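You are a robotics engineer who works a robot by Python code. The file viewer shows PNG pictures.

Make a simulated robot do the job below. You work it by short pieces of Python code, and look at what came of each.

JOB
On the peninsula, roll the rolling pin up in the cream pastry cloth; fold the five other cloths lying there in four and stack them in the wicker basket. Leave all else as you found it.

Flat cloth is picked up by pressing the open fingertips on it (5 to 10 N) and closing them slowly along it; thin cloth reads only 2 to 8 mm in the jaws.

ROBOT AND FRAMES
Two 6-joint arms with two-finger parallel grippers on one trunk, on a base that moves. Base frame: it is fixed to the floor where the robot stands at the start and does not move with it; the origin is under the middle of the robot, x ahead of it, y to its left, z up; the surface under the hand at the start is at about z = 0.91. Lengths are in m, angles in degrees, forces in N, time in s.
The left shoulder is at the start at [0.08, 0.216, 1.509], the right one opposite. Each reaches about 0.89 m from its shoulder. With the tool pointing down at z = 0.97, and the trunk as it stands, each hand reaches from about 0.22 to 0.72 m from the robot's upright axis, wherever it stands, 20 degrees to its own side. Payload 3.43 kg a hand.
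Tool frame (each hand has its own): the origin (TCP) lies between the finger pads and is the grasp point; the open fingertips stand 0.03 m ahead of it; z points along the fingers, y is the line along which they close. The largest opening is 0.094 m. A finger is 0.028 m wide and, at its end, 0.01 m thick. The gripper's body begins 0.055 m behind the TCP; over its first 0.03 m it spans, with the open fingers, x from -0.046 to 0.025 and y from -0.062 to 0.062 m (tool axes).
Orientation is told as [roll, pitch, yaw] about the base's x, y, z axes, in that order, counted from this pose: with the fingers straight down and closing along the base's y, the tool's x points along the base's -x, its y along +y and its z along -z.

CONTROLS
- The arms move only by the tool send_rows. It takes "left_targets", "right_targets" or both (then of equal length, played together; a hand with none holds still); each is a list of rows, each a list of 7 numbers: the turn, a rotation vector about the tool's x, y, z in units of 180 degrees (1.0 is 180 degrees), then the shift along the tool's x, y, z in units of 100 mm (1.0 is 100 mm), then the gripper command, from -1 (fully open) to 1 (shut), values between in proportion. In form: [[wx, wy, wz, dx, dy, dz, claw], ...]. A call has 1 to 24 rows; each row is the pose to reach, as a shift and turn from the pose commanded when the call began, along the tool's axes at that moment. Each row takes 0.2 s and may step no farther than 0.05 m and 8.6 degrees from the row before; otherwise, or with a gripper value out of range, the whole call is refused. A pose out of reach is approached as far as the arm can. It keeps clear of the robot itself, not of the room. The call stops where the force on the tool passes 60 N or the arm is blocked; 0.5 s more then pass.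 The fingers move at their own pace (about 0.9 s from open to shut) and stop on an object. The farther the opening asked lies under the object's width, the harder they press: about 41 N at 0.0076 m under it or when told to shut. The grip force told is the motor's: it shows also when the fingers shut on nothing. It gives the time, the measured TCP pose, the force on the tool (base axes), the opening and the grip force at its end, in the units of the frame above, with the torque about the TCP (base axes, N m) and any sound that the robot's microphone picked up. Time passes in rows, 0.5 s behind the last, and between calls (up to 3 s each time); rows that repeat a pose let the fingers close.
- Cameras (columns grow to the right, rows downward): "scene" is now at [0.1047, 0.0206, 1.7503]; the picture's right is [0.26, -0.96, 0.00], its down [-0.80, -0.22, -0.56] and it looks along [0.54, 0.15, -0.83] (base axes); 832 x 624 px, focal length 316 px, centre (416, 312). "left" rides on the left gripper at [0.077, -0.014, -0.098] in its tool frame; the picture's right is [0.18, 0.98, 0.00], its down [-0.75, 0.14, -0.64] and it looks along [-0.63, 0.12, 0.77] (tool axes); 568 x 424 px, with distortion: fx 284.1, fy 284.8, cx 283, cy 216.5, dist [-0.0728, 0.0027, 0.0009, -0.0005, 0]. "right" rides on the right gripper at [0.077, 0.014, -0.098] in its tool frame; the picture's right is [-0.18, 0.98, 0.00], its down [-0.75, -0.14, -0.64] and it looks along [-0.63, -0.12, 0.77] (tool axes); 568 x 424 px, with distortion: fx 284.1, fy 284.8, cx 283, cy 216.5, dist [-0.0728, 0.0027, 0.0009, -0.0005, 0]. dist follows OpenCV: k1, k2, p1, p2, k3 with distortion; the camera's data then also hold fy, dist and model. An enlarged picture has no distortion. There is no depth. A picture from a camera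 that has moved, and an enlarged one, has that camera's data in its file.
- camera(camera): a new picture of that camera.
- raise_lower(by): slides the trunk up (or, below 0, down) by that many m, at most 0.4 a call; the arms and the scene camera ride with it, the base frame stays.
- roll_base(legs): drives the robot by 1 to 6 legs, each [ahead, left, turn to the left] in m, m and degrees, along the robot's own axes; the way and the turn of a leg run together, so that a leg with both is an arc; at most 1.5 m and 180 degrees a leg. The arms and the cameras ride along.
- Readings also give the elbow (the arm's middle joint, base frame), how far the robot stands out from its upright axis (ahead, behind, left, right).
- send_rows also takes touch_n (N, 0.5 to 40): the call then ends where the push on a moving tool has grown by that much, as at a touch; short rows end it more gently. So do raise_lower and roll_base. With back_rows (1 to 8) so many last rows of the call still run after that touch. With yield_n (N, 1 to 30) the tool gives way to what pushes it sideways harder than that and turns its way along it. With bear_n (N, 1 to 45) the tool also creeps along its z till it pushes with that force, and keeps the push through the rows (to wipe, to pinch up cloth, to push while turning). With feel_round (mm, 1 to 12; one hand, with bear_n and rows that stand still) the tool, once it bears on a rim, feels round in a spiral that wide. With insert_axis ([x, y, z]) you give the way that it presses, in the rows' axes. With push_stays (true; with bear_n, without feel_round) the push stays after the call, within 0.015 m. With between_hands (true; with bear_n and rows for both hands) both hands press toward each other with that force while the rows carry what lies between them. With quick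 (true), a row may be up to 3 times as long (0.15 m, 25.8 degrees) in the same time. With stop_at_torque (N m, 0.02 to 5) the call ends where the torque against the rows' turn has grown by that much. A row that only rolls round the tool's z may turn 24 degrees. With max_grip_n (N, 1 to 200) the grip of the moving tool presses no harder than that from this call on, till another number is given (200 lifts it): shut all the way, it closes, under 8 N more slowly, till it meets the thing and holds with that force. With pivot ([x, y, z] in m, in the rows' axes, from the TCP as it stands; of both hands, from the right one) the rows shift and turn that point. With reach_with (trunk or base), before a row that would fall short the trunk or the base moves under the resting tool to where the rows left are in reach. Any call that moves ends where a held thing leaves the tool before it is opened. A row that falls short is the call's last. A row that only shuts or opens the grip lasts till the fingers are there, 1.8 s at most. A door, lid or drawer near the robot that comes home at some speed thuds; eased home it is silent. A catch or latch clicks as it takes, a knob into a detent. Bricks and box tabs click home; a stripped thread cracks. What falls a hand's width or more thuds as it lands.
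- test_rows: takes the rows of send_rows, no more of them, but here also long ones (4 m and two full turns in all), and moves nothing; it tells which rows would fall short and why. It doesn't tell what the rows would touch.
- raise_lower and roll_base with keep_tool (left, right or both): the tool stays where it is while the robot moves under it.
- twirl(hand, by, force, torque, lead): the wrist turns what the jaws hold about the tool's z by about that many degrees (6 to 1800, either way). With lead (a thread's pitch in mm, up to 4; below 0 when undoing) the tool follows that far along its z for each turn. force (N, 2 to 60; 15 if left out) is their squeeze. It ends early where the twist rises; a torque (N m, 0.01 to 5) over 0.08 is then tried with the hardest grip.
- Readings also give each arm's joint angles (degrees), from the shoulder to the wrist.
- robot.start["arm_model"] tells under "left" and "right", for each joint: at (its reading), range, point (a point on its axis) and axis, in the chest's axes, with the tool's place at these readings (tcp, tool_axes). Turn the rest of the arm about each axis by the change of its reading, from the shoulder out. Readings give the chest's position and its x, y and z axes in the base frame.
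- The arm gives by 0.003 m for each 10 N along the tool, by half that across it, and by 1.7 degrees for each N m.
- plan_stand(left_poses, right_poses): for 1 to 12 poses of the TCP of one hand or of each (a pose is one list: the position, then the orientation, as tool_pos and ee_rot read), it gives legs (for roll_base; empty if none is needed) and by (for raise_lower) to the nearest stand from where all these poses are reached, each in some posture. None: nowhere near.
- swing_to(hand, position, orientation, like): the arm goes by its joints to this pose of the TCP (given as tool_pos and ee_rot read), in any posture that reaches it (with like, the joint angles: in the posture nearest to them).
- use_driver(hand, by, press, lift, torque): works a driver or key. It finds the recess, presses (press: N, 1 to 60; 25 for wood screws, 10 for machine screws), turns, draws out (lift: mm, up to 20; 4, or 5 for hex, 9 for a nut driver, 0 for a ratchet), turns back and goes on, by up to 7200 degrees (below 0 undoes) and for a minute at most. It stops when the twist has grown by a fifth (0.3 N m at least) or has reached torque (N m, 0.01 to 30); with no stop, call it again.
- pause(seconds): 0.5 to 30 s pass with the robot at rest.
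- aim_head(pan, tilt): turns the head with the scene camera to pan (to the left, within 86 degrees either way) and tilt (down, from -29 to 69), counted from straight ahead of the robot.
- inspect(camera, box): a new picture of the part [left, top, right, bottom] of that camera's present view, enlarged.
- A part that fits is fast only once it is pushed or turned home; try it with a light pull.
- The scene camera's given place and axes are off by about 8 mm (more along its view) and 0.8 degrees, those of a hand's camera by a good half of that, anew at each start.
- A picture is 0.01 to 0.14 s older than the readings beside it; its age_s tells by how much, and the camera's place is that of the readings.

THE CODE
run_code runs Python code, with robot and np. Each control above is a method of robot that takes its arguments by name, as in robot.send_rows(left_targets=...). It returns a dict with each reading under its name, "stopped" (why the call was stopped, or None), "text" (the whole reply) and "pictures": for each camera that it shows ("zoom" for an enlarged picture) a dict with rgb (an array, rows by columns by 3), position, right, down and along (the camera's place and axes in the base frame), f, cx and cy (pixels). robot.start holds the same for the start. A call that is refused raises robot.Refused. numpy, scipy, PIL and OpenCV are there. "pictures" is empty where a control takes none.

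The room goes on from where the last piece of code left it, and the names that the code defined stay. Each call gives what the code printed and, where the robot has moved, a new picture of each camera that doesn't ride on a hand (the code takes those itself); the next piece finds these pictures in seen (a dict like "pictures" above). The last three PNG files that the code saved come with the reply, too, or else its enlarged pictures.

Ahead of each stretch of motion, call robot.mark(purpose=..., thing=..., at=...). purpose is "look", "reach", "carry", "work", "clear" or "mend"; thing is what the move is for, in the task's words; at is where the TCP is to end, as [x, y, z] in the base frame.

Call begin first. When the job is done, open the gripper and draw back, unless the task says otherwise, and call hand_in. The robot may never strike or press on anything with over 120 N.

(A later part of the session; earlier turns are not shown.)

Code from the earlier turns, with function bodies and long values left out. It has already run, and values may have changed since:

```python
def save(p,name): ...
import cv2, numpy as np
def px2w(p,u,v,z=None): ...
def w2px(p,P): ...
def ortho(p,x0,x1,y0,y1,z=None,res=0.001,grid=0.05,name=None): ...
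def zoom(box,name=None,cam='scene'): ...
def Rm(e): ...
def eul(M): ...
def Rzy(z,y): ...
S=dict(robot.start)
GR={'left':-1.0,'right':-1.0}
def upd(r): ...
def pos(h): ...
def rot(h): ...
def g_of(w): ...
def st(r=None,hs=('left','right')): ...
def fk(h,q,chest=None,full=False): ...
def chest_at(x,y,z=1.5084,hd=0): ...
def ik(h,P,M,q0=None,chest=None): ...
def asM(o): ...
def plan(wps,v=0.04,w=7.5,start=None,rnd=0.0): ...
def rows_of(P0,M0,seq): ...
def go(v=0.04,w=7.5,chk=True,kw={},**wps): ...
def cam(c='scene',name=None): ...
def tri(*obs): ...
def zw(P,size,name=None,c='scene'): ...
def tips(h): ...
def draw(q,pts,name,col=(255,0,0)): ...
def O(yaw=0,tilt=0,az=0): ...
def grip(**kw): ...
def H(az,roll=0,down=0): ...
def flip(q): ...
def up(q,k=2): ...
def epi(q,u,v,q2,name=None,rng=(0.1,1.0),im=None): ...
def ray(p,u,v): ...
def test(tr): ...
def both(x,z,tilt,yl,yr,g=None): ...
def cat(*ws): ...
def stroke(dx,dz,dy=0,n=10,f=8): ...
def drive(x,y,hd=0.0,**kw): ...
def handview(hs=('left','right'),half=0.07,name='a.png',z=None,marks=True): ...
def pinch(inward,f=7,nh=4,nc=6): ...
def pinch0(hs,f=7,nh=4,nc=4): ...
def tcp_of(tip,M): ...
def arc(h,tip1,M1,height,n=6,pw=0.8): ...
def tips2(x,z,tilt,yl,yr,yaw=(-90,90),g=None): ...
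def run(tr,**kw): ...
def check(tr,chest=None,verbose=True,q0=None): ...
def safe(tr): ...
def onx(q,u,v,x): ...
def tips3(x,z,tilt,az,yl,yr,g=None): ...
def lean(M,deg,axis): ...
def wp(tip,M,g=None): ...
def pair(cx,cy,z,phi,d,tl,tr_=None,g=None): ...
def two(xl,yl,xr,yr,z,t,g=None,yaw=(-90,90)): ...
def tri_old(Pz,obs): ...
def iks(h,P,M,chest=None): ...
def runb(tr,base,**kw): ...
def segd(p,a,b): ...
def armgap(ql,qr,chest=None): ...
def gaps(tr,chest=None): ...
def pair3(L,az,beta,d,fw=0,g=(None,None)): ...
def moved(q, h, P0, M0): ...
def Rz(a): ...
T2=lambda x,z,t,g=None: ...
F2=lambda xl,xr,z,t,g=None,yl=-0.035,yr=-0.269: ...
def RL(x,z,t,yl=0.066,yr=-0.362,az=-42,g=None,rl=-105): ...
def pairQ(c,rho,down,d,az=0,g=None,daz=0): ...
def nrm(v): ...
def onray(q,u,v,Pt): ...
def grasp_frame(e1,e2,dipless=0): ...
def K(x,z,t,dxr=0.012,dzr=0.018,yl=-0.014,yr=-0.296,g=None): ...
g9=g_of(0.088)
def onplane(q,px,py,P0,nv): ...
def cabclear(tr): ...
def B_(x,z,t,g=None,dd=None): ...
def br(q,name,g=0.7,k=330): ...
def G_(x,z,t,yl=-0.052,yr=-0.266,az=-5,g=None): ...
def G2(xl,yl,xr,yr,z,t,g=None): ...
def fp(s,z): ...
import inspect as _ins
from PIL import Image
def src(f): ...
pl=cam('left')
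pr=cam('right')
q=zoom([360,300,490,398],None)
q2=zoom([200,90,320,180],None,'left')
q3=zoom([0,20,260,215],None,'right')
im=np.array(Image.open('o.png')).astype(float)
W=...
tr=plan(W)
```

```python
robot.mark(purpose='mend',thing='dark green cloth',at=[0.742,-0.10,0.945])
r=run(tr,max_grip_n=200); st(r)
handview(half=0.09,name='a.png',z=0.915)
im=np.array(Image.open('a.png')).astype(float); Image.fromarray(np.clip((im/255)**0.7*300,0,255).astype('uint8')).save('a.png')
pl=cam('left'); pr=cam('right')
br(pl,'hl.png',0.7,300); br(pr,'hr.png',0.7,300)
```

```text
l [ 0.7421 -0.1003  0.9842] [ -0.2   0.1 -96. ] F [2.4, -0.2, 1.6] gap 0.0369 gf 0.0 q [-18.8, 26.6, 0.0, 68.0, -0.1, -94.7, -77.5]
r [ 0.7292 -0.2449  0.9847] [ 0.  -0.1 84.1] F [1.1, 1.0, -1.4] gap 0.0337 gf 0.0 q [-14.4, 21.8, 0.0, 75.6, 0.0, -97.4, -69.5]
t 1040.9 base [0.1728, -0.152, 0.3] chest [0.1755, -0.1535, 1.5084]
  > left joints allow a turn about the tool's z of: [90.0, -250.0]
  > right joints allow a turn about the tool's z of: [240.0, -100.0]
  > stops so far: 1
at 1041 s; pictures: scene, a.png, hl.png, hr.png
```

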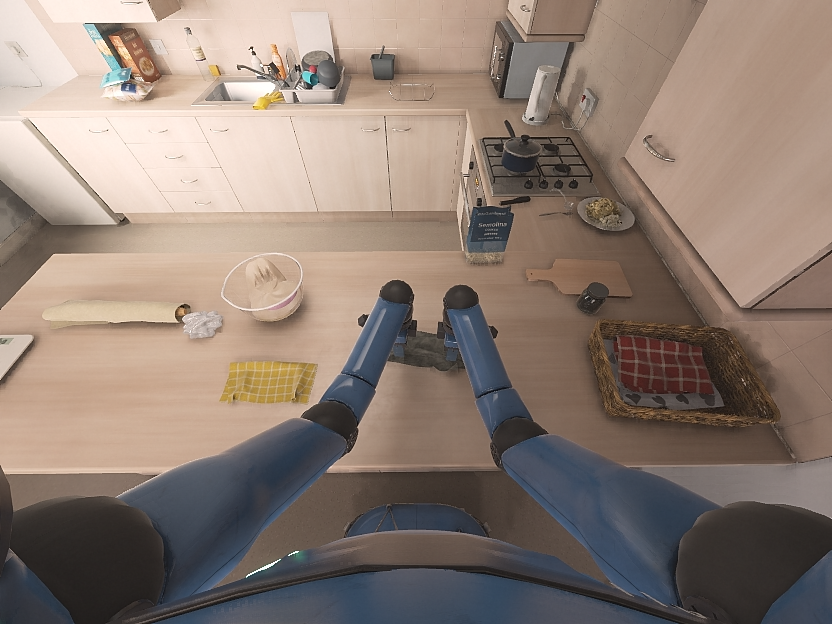

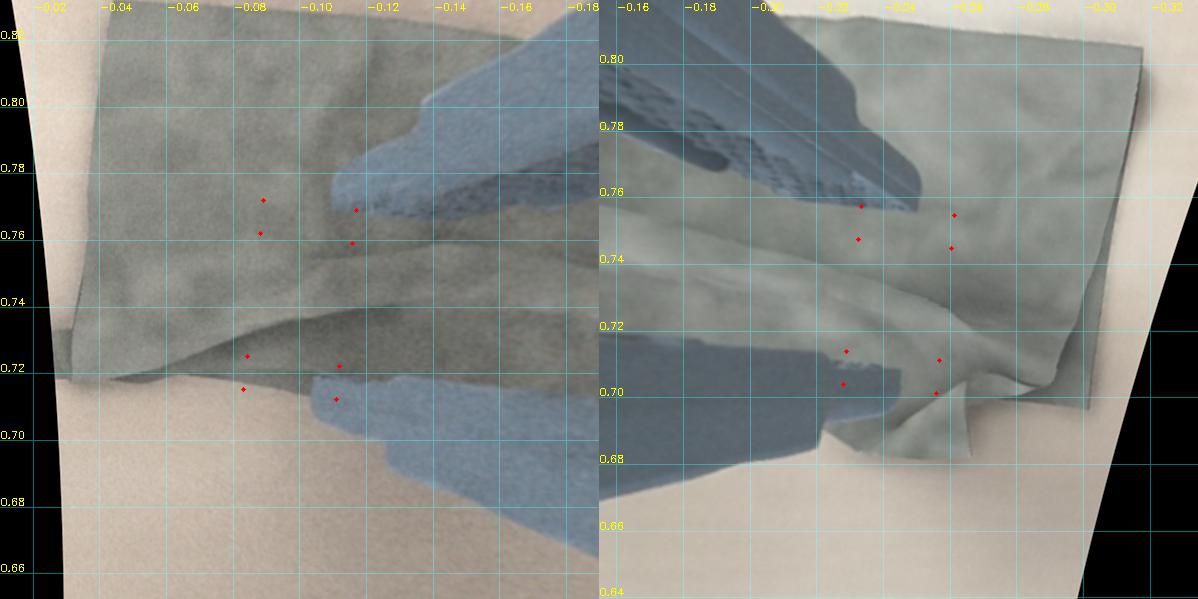

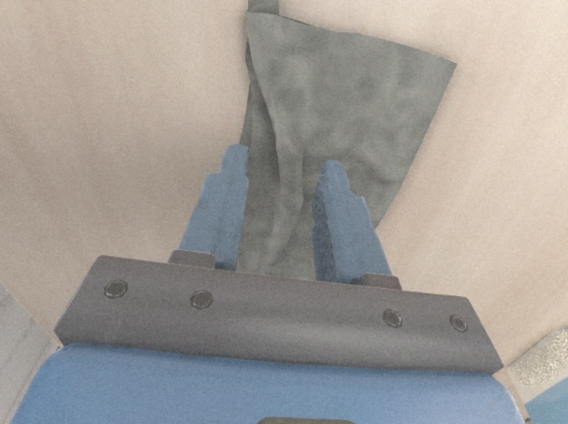

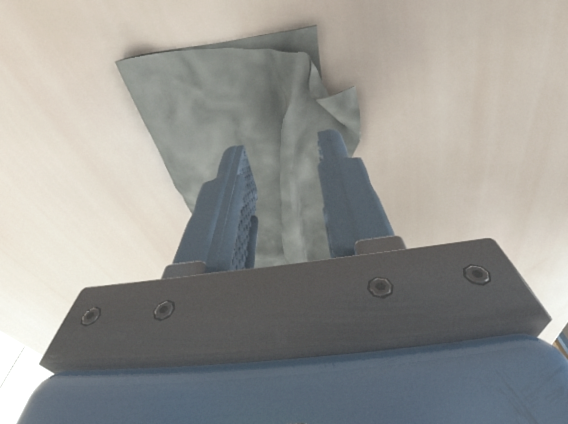

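```python
Ml,Mr=O(-96),O(84)
u=np.array([np.cos(np.radians(6)),-np.sin(np.radians(6)),0])
Pl=np.array([0.746,-0.098,0.917]); Pr=np.array([0.731,-0.245,0.917])
tr=plan(dict(left=[wp(Pl,Ml)],right=[wp(Pr,Mr)]),v=0.02)
r=run(tr); st(r)
n=8
a={}
for h,sg,w0 in (('left',1,0.038),('right',-1,0.033)):
    rows=[[0,0,0,0,0,0,float(GR[h])]]*3
    for i in range(1,n+1):
        d=0.044*i/n
        rows.append([0,0,0,0,sg*d/2*10,0,float(g_of(w0+d))])
    a[h+'_targets']=rows; GR[h]=float(g_of(w0+0.044))
r=upd(robot.send_rows(**a,bear_n=5)); st(r)
pl=cam('left'); pr=cam('right')
br(pl,'hl.png',0.7,300); br(pr,'hr.png',0.7,300)
handview(half=0.1,name='a.png',z=0.915)
im=np.array(Image.open('a.png')).astype(float); Image.fromarray(np.clip((im/255)**0.7*300,0,255).astype('uint8')).save('a.png')
```

```text
l [ 0.7461 -0.0982  0.9473] [ -0.2   0.1 -96. ] F [1.5, -0.9, 0.4] gap 0.0369 gf 0.0 q [-18.4, 28.0, 0.0, 59.0, 0.0, -87.2, -77.9]
r [ 0.731  -0.2448  0.947 ] [ 0.   0.  84.1] F [0.7, 1.0, -1.9] gap 0.0337 gf 0.1 q [-14.3, 22.5, 0.0, 67.8, 0.0, -90.3, -69.6]
t 1041.8 base [0.1729, -0.152, 0.3] chest [0.1753, -0.1533, 1.5084]
  > left joints allow a turn about the tool's z of: [90.0, -250.0]
  > right joints allow a turn about the tool's z of: [240.0, -100.0]
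  > stops so far: 1
l [ 0.7662 -0.1006  0.9421] [ -0.2  -0.3 -95.9] F [0.4, -0.5, 4.0] gap 0.0817 gf 0.0 q [-17.8, 33.2, 0.0, 49.2, 0.4, -82.6, -78.4]
r [ 0.7514 -0.2463  0.9424] [ 0.3  0.3 84.1] F [0.3, 0.9, 2.8] gap 0.0769 gf 0.5 q [-13.6, 27.0, 0.0, 59.6, -0.1, -87.0, -70.2]
t 1044.6 base [0.1728, -0.152, 0.3] chest [0.1736, -0.1532, 1.5084]
  > left joints allow a turn about the tool's z of: [90.0, -250.0]
  > right joints allow a turn about the tool's z of: [240.0, -100.0]
  > stops so far: 1
at 1045 s; pictures: scene, hl.png, hr.png, a.png
```

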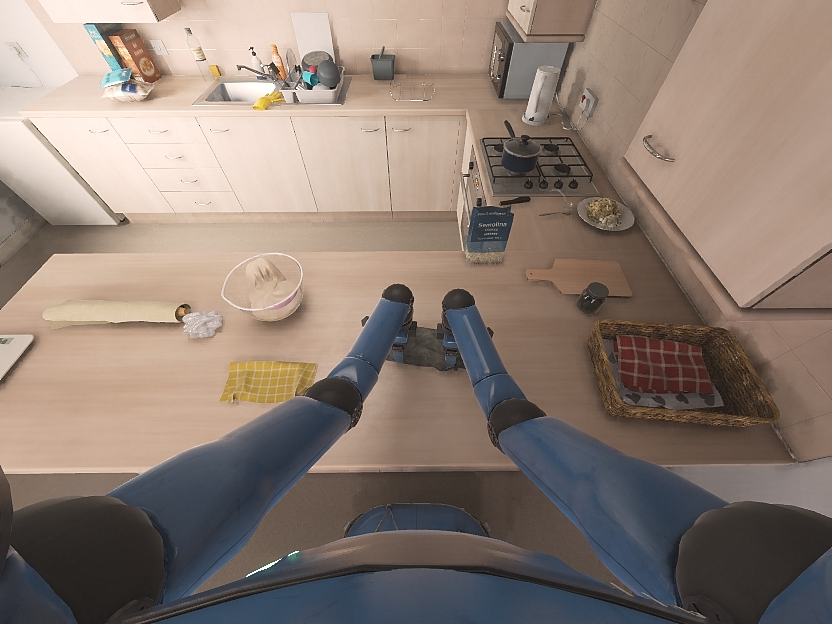

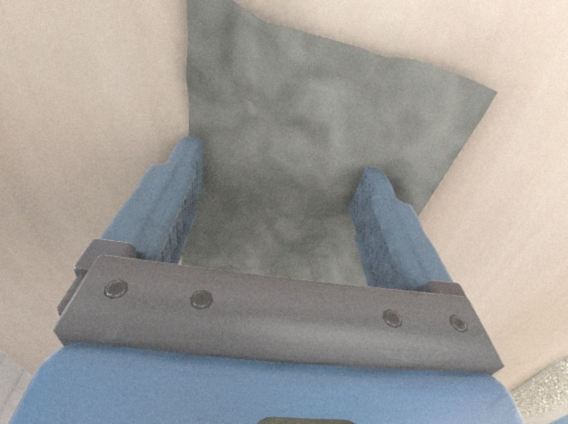

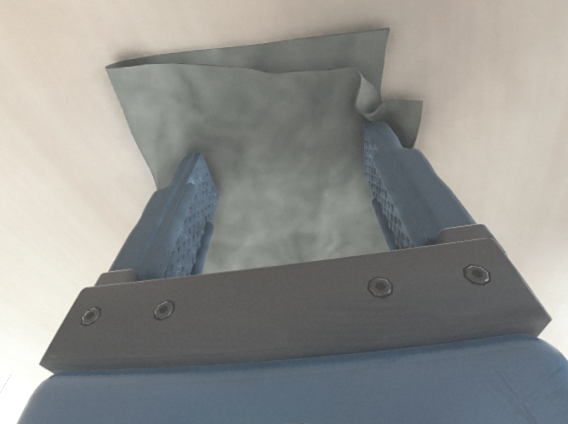

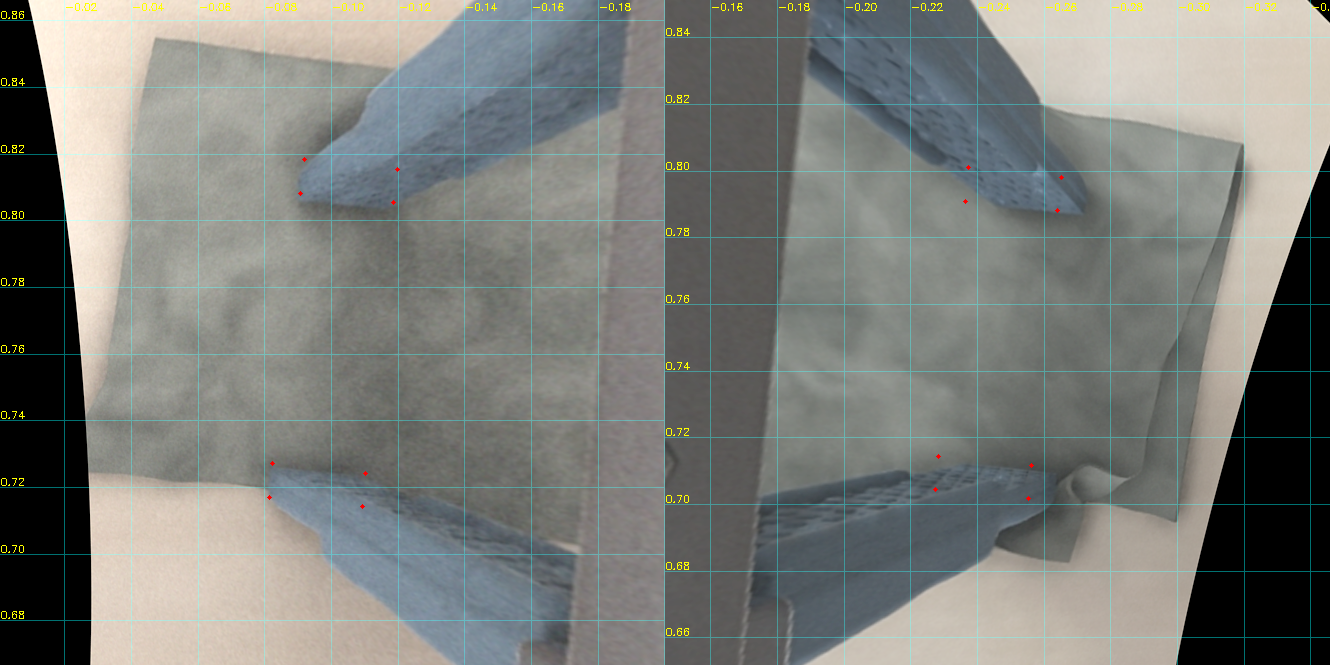

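```python
q=zoom([205,340,335,425],None)
save(q,'z1.png')
ortho(q,0.55,0.75,0.11,0.43,z=0.913,res=0.0004,grid=0.02,name='o.png')
q3=zoom([300,10,460,170],None,'right'); br(q3,'z3.png',0.7,300)
```

```text
at 1045 s; pictures: z1.png, o.png, z3.png
```

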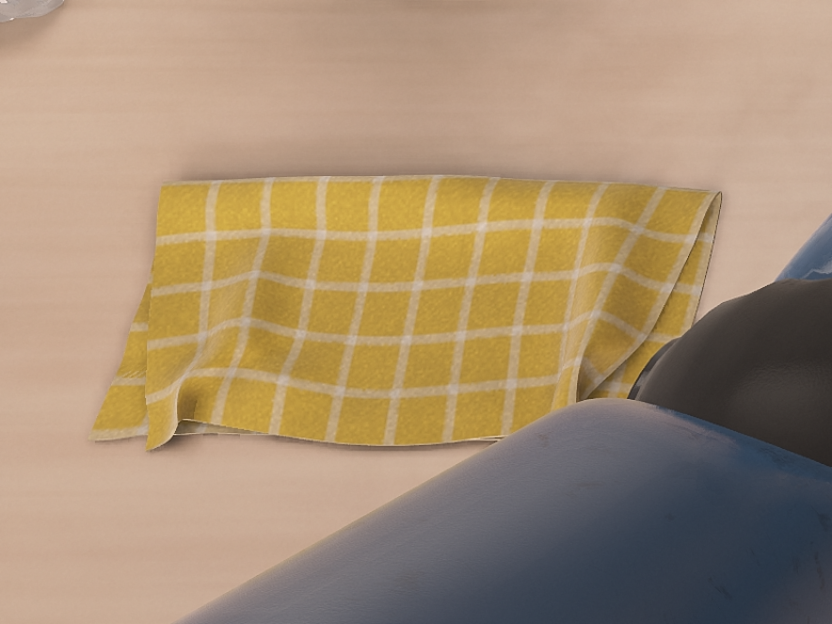

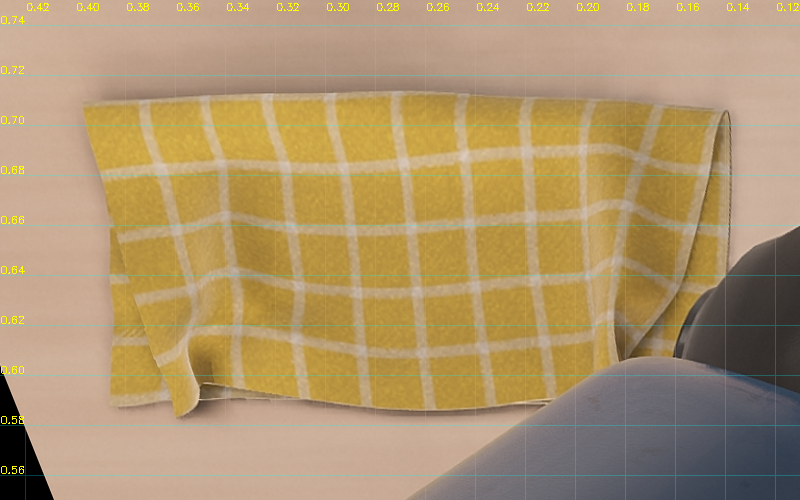

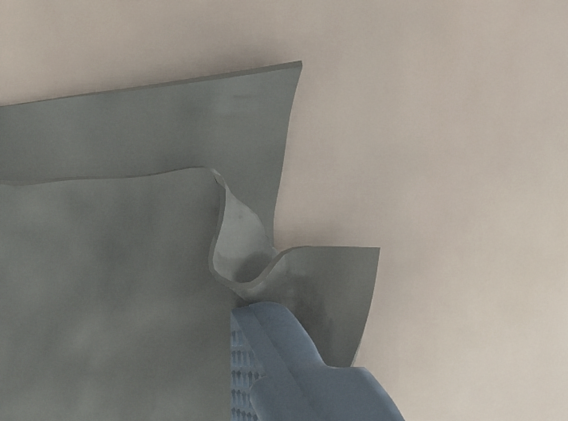

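```python
W=cat(dict(left=wp([0.76,-0.09,0.96],O(-96),g9),right=wp([0.751,-0.246,0.95],O(84),None)),
      dict(left=wp([0.68,0.13,1.0],O(-40),g9),right=wp([0.745,-0.25,0.965],O(84),None)),
      dict(left=wp([0.637,0.275,0.965],O(0),g9),right=wp([0.74,-0.255,0.97],O(84),None)))
tr=plan(W,v=0.045,w=8)
print(len(tr['left']),safe(tr))
robot.mark(purpose='reach',thing='yellow checked cloth',at=[0.637,0.275,0.945])
r=run(tr); st(r)
handview(half=0.13,name='a.png',z=0.914)
im=np.array(Image.open('a.png')).astype(float); Image.fromarray(np.clip((im/255)**0.7*300,0,255).astype('uint8')).save('a.png')
q=zoom([360,300,490,398],None); br(q,'z1.png',0.7,330)
pr=cam('right'); br(pr,'hr.png',0.7,300)
```

```text
14 True
l [0.6389 0.2751 0.9928] [ 0.2 -0.1 -0.1] F [2.2, -0.8, 1.1] gap 0.0878 gf 0.1 q [28.5, 13.5, 0.0, 89.2, -0.2, -102.4, -29.0]
r [ 0.7414 -0.2556  0.9973] [-0.2 -0.3 84.1] F [1.6, 0.6, -2.0] gap 0.0769 gf 0.0 q [-12.7, 23.3, 0.0, 75.6, 0.3, -98.5, -71.1]
t 1048.5 base [0.1728, -0.152, 0.3] chest [0.1754, -0.1529, 1.5084]
  > left joints allow a turn about the tool's z of: [140.0, -200.0]
  > right joints allow a turn about the tool's z of: [240.0, -100.0]
  > stops so far: 1
at 1049 s; pictures: scene, a.png, z1.png, hr.png
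```

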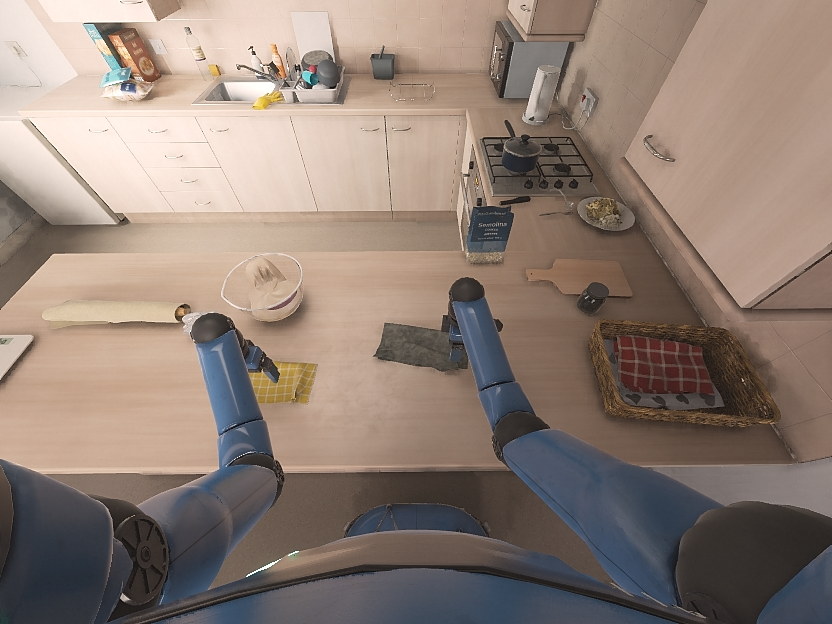

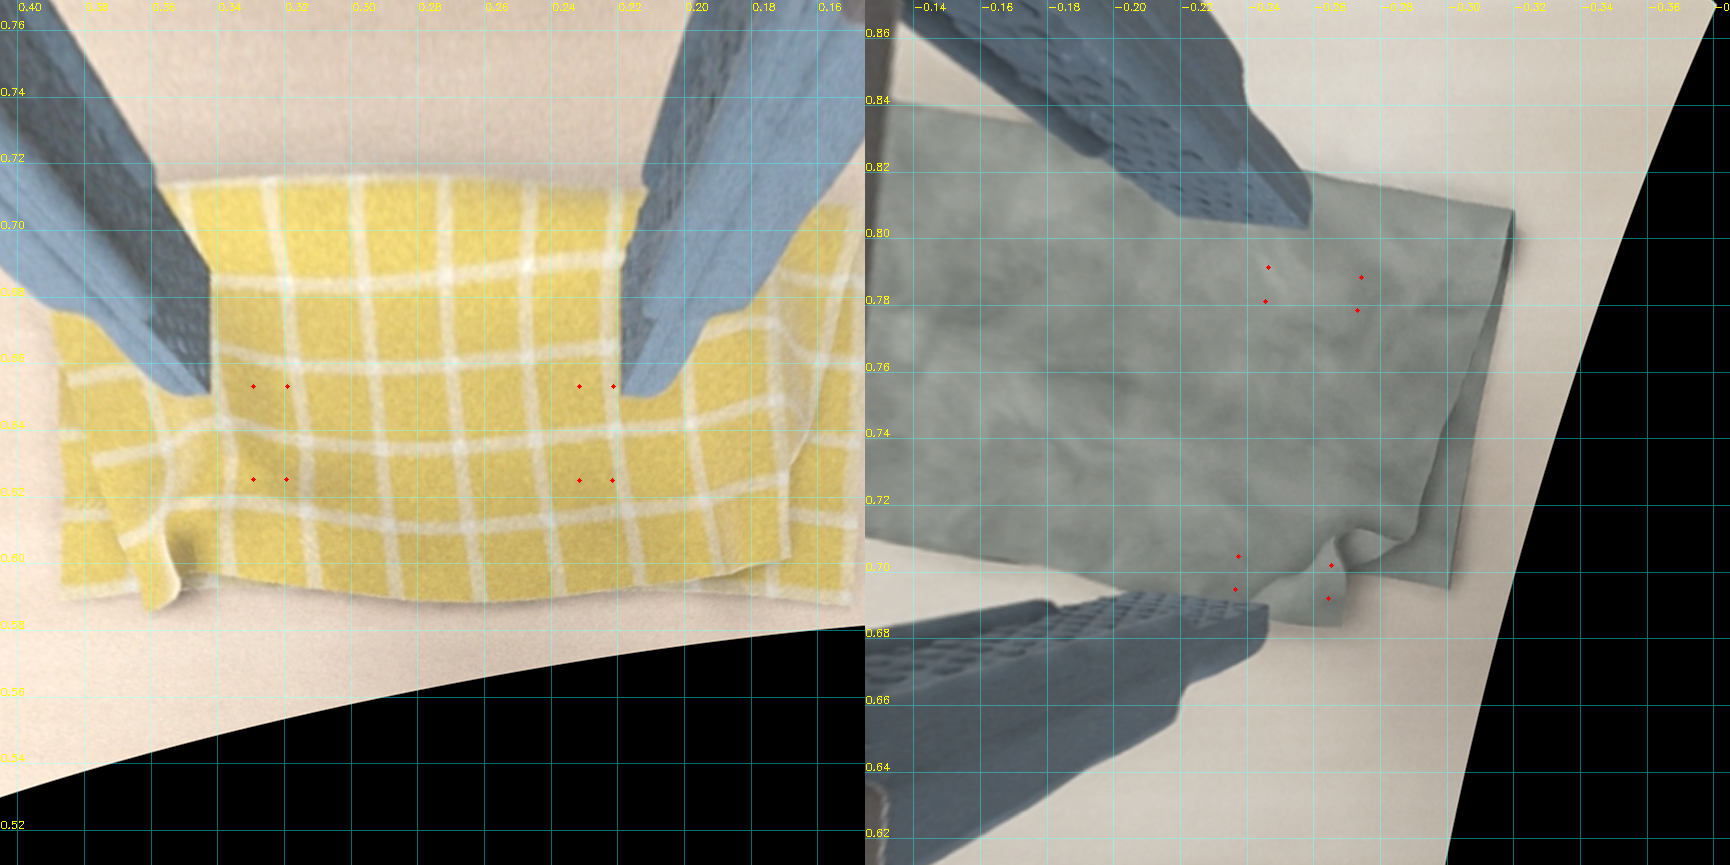

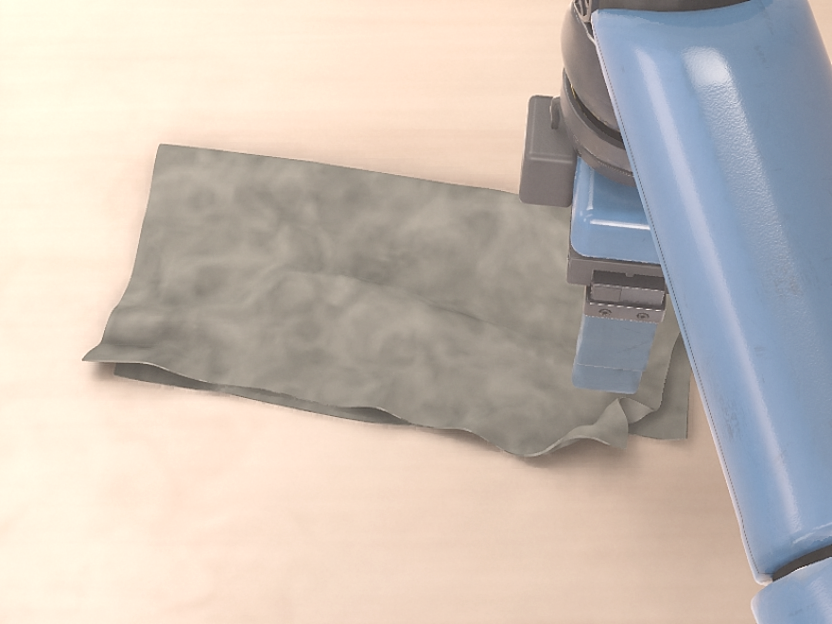

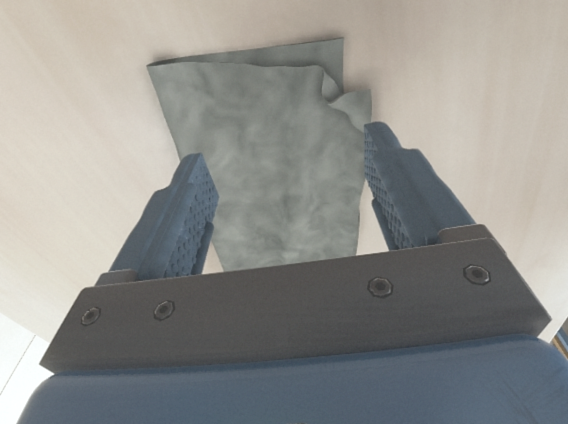

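```python
tr=plan(dict(right=[wp([0.757,-0.170,0.955],O(-9),g9)]),v=0.04,w=8)
print(len(tr['right']),safe(tr))
robot.mark(purpose='reach',thing='dark green cloth',at=[0.757,-0.170,0.945])
r=run(tr); st(r)
handview(hs=('right',),half=0.16,name='a.png',z=0.914)
im=np.array(Image.open('a.png')).astype(float); Image.fromarray(np.clip((im/255)**0.7*300,0,255).astype('uint8')).save('a.png')
pr=cam('right'); br(pr,'hr.png',0.7,300)
```

```text
12 True
l [0.6393 0.2747 0.9926] [ 0.2 -0.1 -0.1] F [2.3, -1.2, 0.6] gap 0.0878 gf 0.0 q [28.5, 13.5, 0.0, 89.1, -0.2, -102.4, -28.9]
r [ 0.757  -0.1698  0.985 ] [-0.2  0.1 -9.3] F [1.3, -0.4, -0.4] gap 0.0878 gf 0.1 q [-21.4, 31.5, 0.0, 60.1, -0.2, -91.7, 31.0]
t 1051.5 base [0.1728, -0.152, 0.3] chest [0.1755, -0.1531, 1.5084]
  > right joints allow a turn about the tool's z of: [140.0, -200.0]
  > stops so far: 1
at 1051 s; pictures: scene, a.png, hr.png
```

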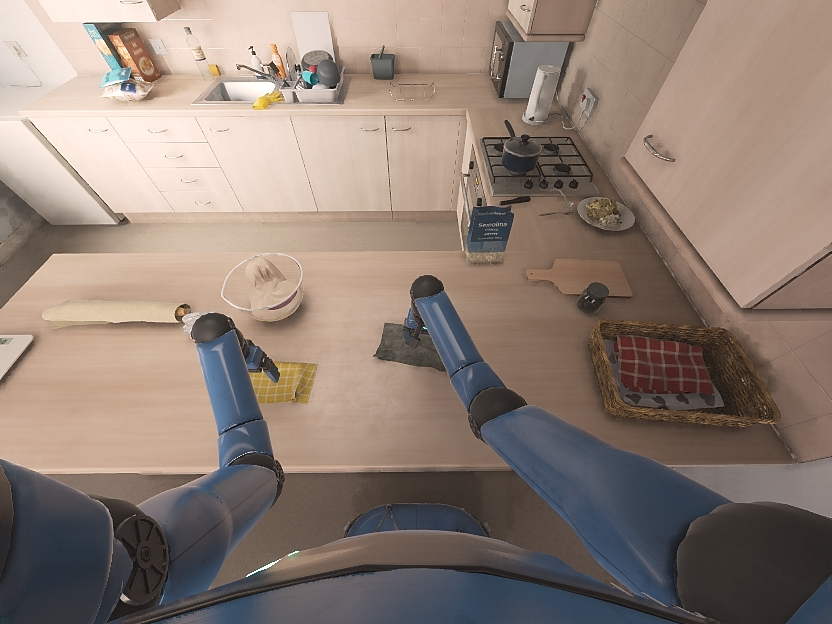

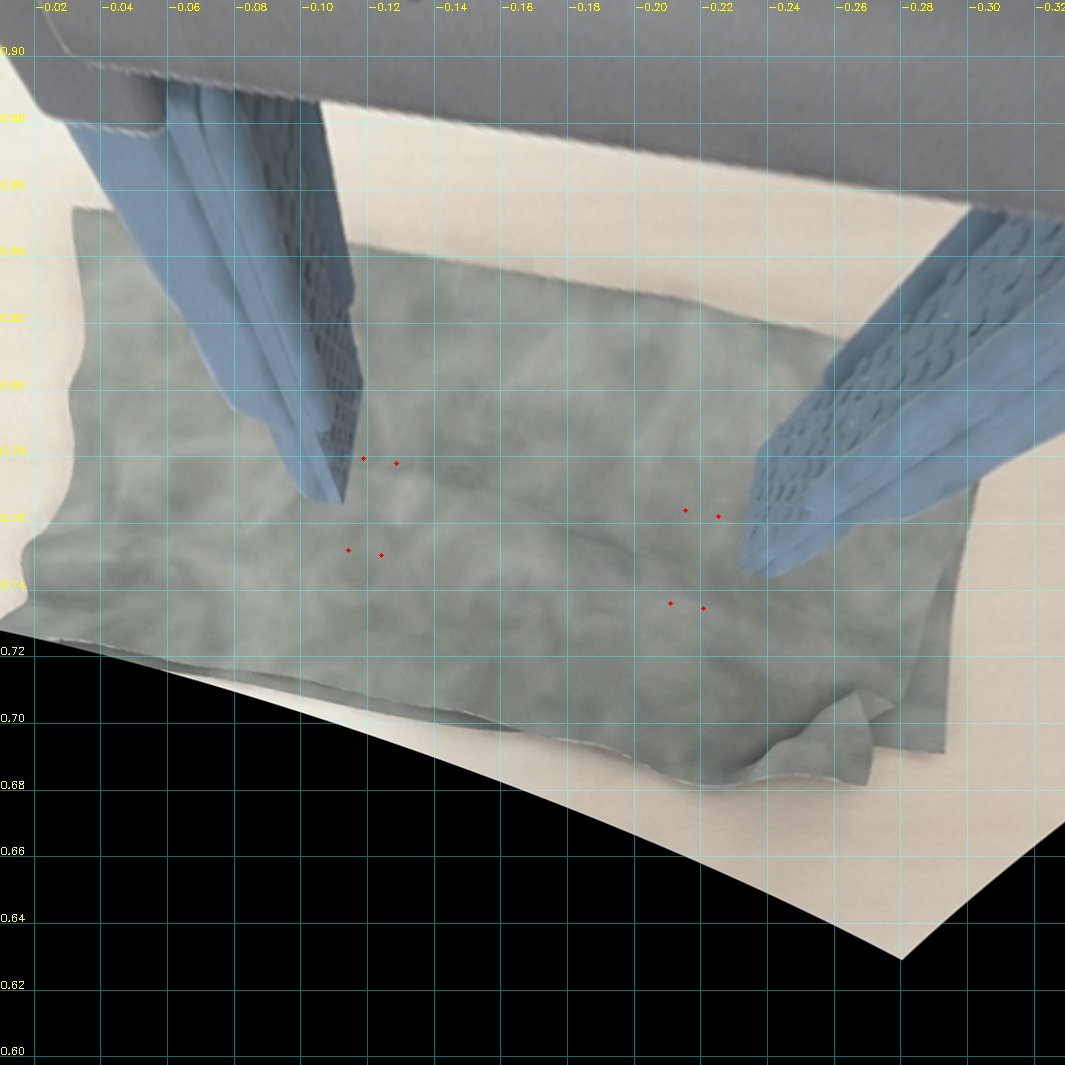

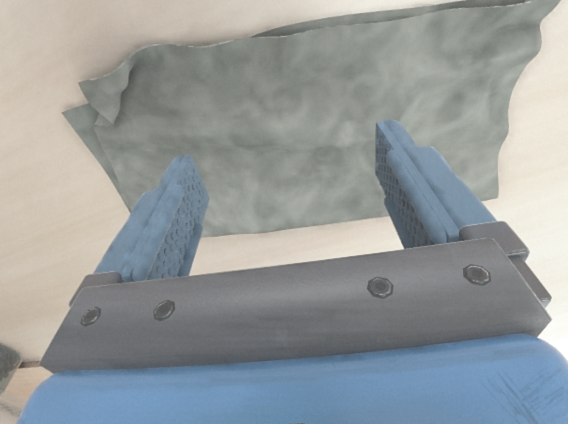

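```python
tr=plan(dict(left=[wp([0.640,0.269,0.917],O(2))],right=[wp([0.755,-0.166,0.917],O(-9))]),v=0.02)
robot.mark(purpose='reach',thing='dark green cloth and yellow checked cloth',at=[0.755,-0.166,0.943])
r=run(tr); st(r)
robot.mark(purpose='work',thing='dark green cloth and yellow checked cloth',at=[0.755,-0.166,0.943])
r=pinch0(['left','right'],f=8,nh=4,nc=6); st(r)
pl=cam('left'); pr=cam('right')
br(pl,'hl.png',0.8,280); br(pr,'hr.png',0.7,300)
q=zoom([210,290,490,420],None); br(q,'z1.png',0.7,300)
```

```text
l [0.6405 0.2688 0.9474] [-0.2  0.   2.1] F [2.3, -0.3, 0.6] gap 0.0878 gf 0.0 q [27.9, 13.2, 0.0, 81.4, 0.1, -94.7, -26.0]
r [ 0.7552 -0.1665  0.9475] [ 0.1 -0.1 -8.9] F [0.4, 0.1, -0.8] gap 0.0878 gf 0.0 q [-21.8, 32.4, 0.0, 51.6, 0.0, -83.9, 30.9]
t 1052.6 base [0.1728, -0.152, 0.3] chest [0.1754, -0.1532, 1.5084]
  > left joints allow a turn about the tool's z of: [140.0, -190.0]
  > right joints allow a turn about the tool's z of: [140.0, -200.0]
  > stops so far: 1
l [0.6397 0.2689 0.942 ] [ 0.2 -0.5  2.1] F [1.2, 0.5, 7.8] gap 0.007 gf 13.5 q [27.8, 13.1, 0.0, 80.4, 0.0, -93.1, -26.0]
r [ 0.755  -0.1665  0.9416] [ 0.2 -0.4 -8.8] F [-0.4, 0.1, 8.0] gap 0.0074 gf 9.7 q [-21.8, 33.1, 0.0, 49.2, 0.0, -82.0, 30.8]
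t 1061.3 base [0.1728, -0.152, 0.3] chest [0.1728, -0.1538, 1.5085]
  > left_mean force: [1.65, -0.32, 7.44]
  > right_mean force: [0.13, 0.06, 7.46]
  > left joints allow a turn about the tool's z of: [140.0, -190.0]
  > right joints allow a turn about the tool's z of: [140.0, -200.0]
  > stops so far: 1
at 1063 s; pictures: scene, hl.png, hr.png, z1.png
```

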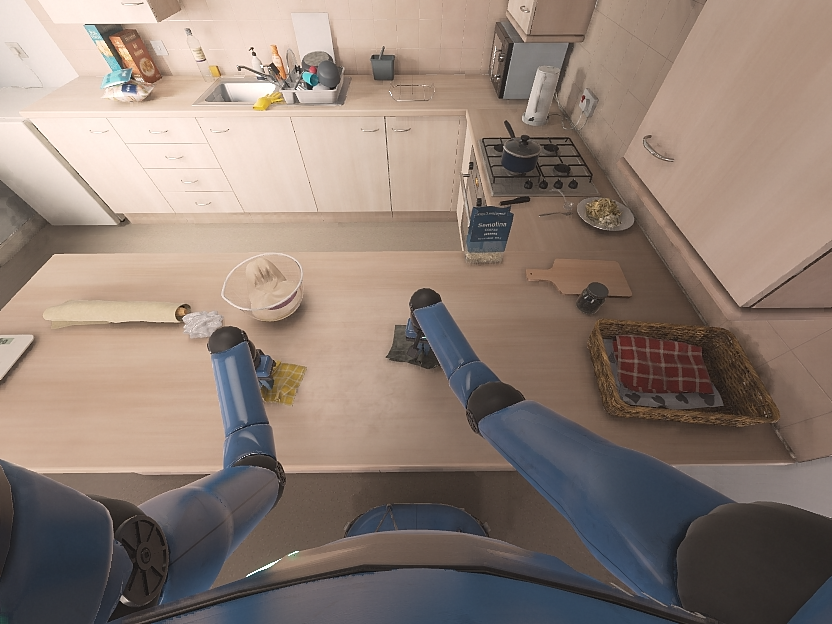

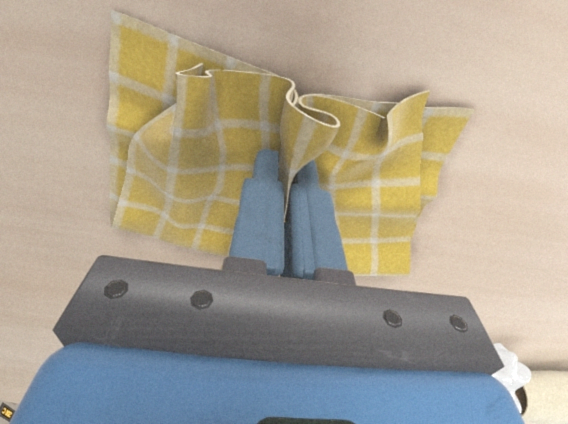

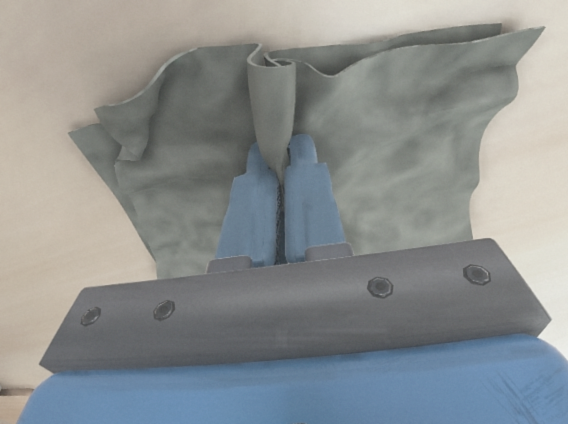

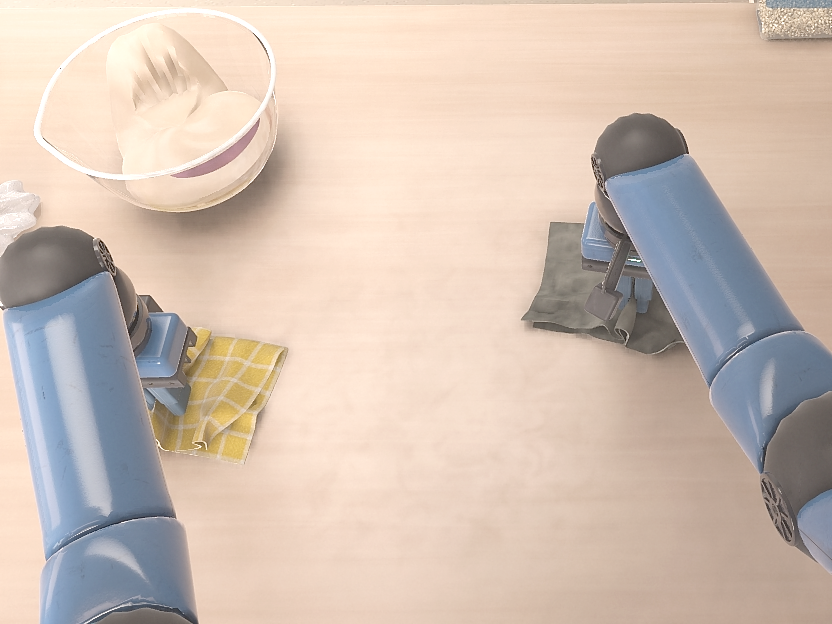

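```python
tr=plan(dict(left=[wp([0.640,0.269,1.0],O(2))],right=[wp([0.752,-0.166,1.0],O(-9))]),v=0.018)
print(safe(tr))
robot.mark(purpose='work',thing='dark green cloth and yellow checked cloth',at=[0.752,-0.166,1.03])
r=run(tr); st(r)
pl=cam('left'); pr=cam('right')
br(pl,'hl.png',0.8,280); br(pr,'hr.png',0.7,300)
q=zoom([210,290,490,420],None); br(q,'z1.png',0.7,300)
```

```text
True
l [0.6403 0.2696 1.0255] [-0.5  0.3  2.1] F [0.6, -1.8, -1.3] gap 0.007 gf 12.6 q [28.1, 14.5, 0.0, 93.7, 0.3, -108.6, -26.1]
r [ 0.7521 -0.1657  1.025 ] [ 0.1  0.3 -8.8] F [0.4, 0.0, 0.6] gap 0.0074 gf 9.8 q [-21.9, 30.8, 0.0, 68.4, 0.3, -99.4, 31.0]
t 1064.8 base [0.1728, -0.152, 0.3] chest [0.1751, -0.1532, 1.5084]
  > left joints allow a turn about the tool's z of: [140.0, -190.0]
  > right joints allow a turn about the tool's z of: [140.0, -200.0]
  > stops so far: 1
at 1065 s; pictures: scene, hl.png, hr.png, z1.png
```

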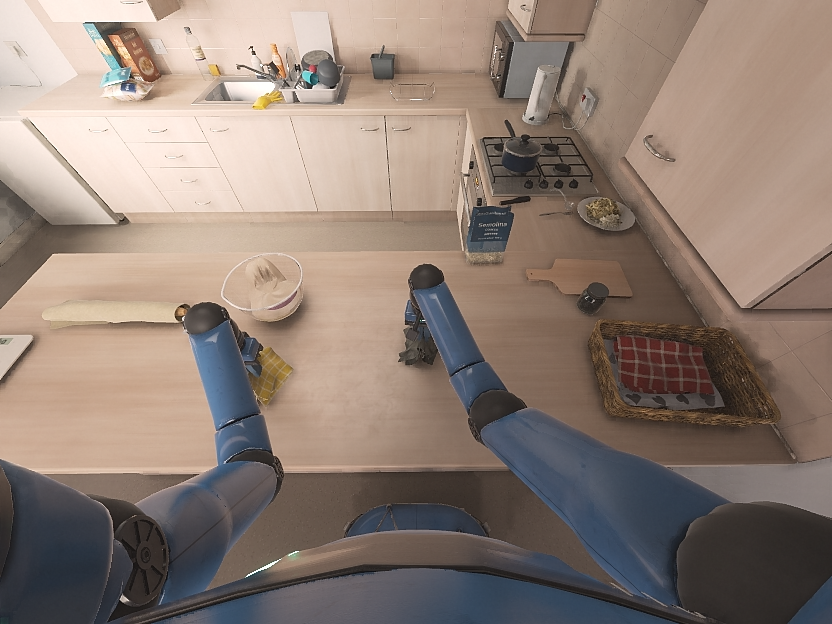

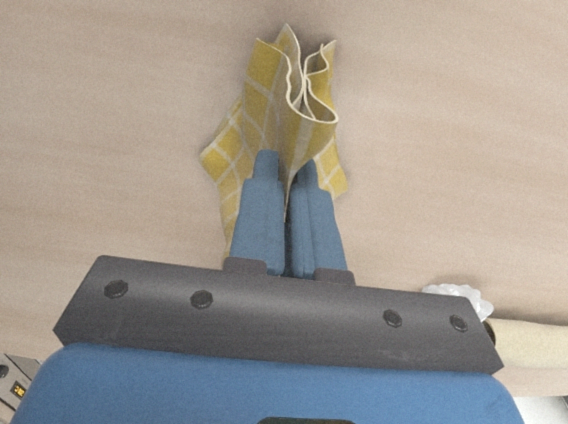

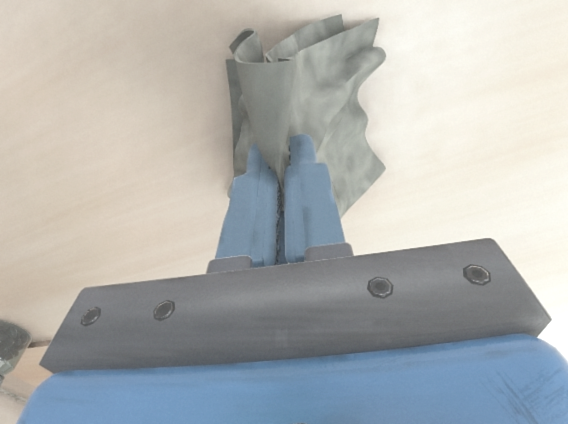

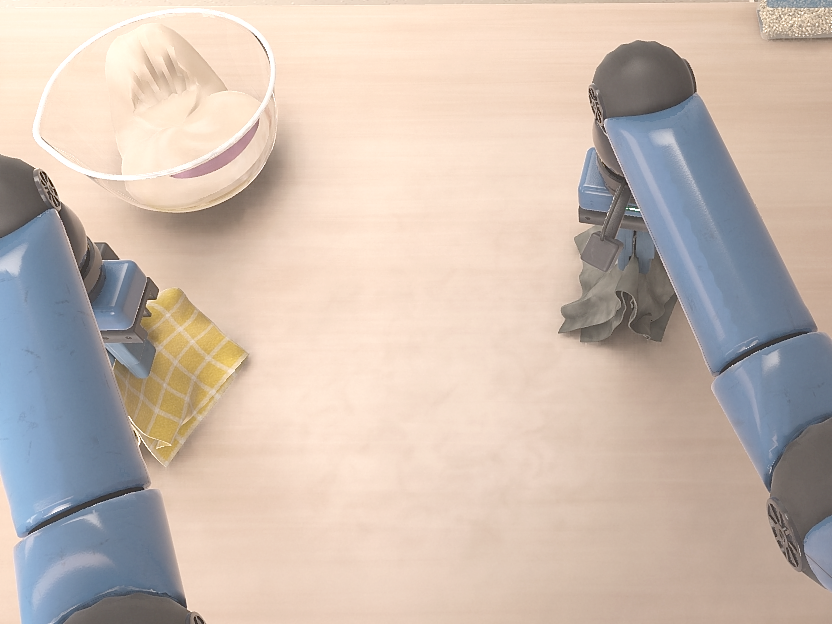

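```python
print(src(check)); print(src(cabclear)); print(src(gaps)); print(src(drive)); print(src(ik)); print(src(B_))
q=zoom([570,300,790,440],None); save(q,'z1.png')
ortho(q,0.50,0.85,-1.08,-0.62,z=0.955,res=0.0005,grid=0.05,name='o.png')
```

```text
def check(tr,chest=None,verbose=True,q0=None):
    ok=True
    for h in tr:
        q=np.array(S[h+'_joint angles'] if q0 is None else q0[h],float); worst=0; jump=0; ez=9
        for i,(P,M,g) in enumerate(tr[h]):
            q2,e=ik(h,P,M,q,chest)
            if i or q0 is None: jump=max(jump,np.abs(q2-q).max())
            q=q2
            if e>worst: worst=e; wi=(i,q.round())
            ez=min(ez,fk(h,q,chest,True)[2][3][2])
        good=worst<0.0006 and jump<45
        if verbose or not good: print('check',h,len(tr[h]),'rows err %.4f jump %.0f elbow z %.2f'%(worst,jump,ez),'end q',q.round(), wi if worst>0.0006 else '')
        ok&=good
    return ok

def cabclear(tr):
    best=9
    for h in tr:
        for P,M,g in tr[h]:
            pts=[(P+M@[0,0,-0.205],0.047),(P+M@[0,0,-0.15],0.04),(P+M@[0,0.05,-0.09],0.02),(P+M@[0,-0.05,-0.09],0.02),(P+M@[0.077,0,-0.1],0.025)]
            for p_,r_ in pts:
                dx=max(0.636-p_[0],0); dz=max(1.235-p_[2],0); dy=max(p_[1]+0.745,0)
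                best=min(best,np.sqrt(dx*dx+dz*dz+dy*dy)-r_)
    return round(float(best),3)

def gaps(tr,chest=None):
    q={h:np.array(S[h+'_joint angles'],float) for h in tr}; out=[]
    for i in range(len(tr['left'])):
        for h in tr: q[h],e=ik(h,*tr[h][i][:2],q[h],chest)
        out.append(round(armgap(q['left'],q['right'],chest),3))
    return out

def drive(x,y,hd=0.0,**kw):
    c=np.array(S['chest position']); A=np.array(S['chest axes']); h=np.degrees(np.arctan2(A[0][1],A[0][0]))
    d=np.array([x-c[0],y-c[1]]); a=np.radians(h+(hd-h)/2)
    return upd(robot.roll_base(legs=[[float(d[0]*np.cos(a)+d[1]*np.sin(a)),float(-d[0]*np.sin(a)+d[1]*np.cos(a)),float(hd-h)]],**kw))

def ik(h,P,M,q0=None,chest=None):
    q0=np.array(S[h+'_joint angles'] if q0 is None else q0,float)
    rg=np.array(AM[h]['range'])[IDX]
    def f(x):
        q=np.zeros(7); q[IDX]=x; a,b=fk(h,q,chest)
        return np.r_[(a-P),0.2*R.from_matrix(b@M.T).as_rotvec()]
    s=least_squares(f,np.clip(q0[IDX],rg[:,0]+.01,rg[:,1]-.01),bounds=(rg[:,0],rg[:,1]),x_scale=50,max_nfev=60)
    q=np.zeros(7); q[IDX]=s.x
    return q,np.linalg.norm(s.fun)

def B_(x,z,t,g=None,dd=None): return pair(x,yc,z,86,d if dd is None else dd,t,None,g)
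at 1065 s; pictures: z1.png, o.png
```

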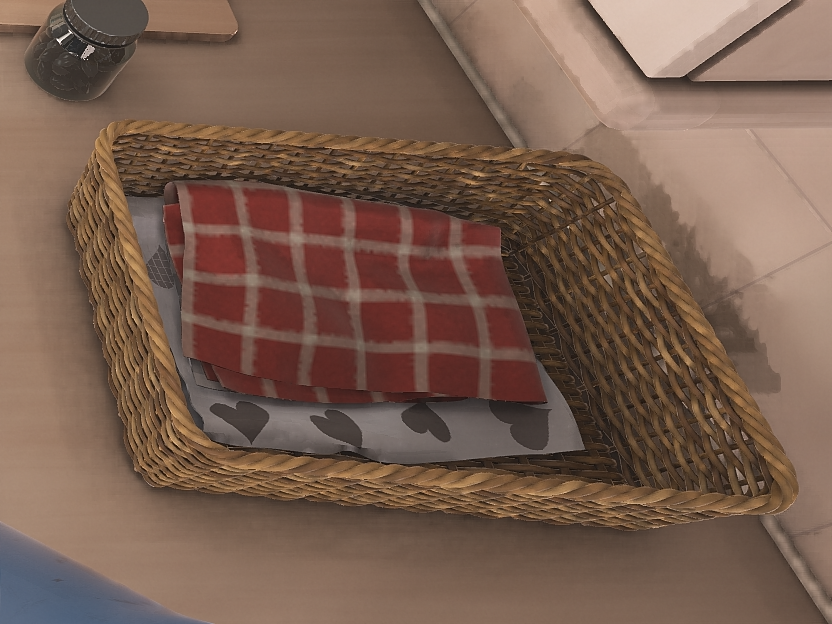

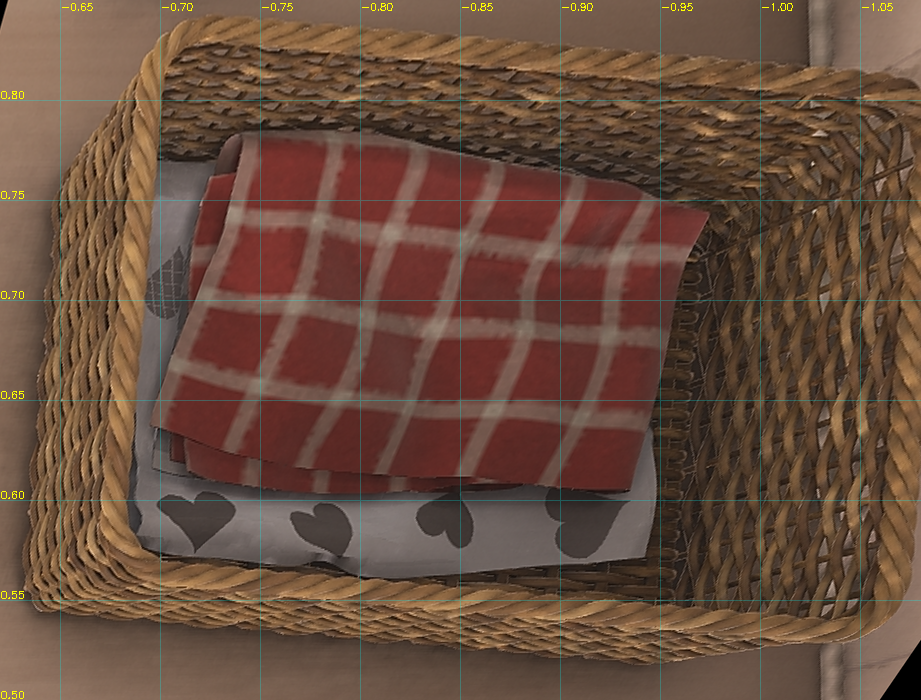

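```python
CB=(np.array([0.118,-0.735,1.508]),np.eye(3))
def feas(h,tip,t,yaw,chest=CB):
    w=wp(tip,O(yaw,t,-4)); q0=[0,10,0,90,0,-80,-85] if h=='right' else [-30,20,0,80,0,-80,-60]
    q,e=ik(h,w[0],w[1],q0,chest)
    P,M,pts=fk(h,q,chest,True)
    return e<0.0006,q.round(),cabclear({h:[w]}),round(float(np.linalg.norm(pts[5]-pts[1])),3)
for h,yaw in (('right',86),('left',-94)):
  for tip in ([0.60,-0.835,1.125],[0.63,-0.835,1.125],[0.62,-0.835,1.08],[0.635,-0.835,1.052],[0.668,-0.835,1.015],[0.70,-0.835,0.99],[0.715,-0.835,0.975]):
    out=[]
    for t in range(10,64,3):
        ok,q,c,dw=feas(h,tip,t,yaw)
        if ok and c>0.010 and dw>0.265: out.append(t)
    print(h,tip,out[:1],out[-1:], feas(h,tip,out[0],yaw)[1:] if out else None)
print(np.array(S['chest axes']))
```

```text
right [0.6, -0.835, 1.125] [22] [61] (array([ -21.,    7.,    0.,  126.,  -10., -113.,  -70.]), 0.015, 0.376)
right [0.63, -0.835, 1.125] [34] [61] (array([-23.,   3.,   0., 126., -15., -98., -70.]), 0.012, 0.377)
right [0.62, -0.835, 1.08] [25] [61] (array([ -21.,    4.,    0.,  120.,  -10., -100.,  -69.]), 0.013, 0.407)
right [0.635, -0.835, 1.052] [16] [61] (array([ -18.,    9.,    0.,  110.,   -6., -104.,  -70.]), 0.011, 0.454)
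right [0.668, -0.835, 1.015] [25] [61] (array([-18.,   7.,   0., 103.,  -9., -87., -69.]), 0.02, 0.481)
right [0.7, -0.835, 0.99] [28] [61] (array([-17.,   9.,   0.,  95., -10., -78., -69.]), 0.012, 0.515)
right [0.715, -0.835, 0.975] [28] [61] (array([-17.,  11.,   0.,  90., -10., -75., -69.]), 0.014, 0.536)
left [0.6, -0.835, 1.125] [22] [61] (array([ -45.,   21.,    0.,  106.,  -15., -109.,  -57.]), 0.015, 0.471)
left [0.63, -0.835, 1.125] [34] [61] (array([-45.,  18.,   0., 106., -22., -96., -56.]), 0.012, 0.469)
left [0.62, -0.835, 1.08] [25] [61] (array([-44.,  18.,   0., 100., -16., -98., -55.]), 0.013, 0.496)
left [0.635, -0.835, 1.052] [16] [61] (array([-40.,  23.,   0.,  89.,  -9., -99., -57.]), 0.011, 0.537)
left [0.668, -0.835, 1.015] [25] [61] (array([-40.,  21.,   0.,  83., -14., -84., -55.]), 0.02, 0.558)
left [0.7, -0.835, 0.99] [28] [61] (array([-38.,  24.,   0.,  74., -16., -75., -55.]), 0.012, 0.588)
left [0.715, -0.835, 0.975] [28] [61] (array([-37.,  26.,   0.,  68., -16., -71., -55.]), 0.014, 0.606)
[[ 1.      0.0046 -0.0001]
 [-0.0046  1.     -0.0001]
 [ 0.0001  0.0001  1.    ]]
at 1065 s; pictures: none, as the robot has not moved
```

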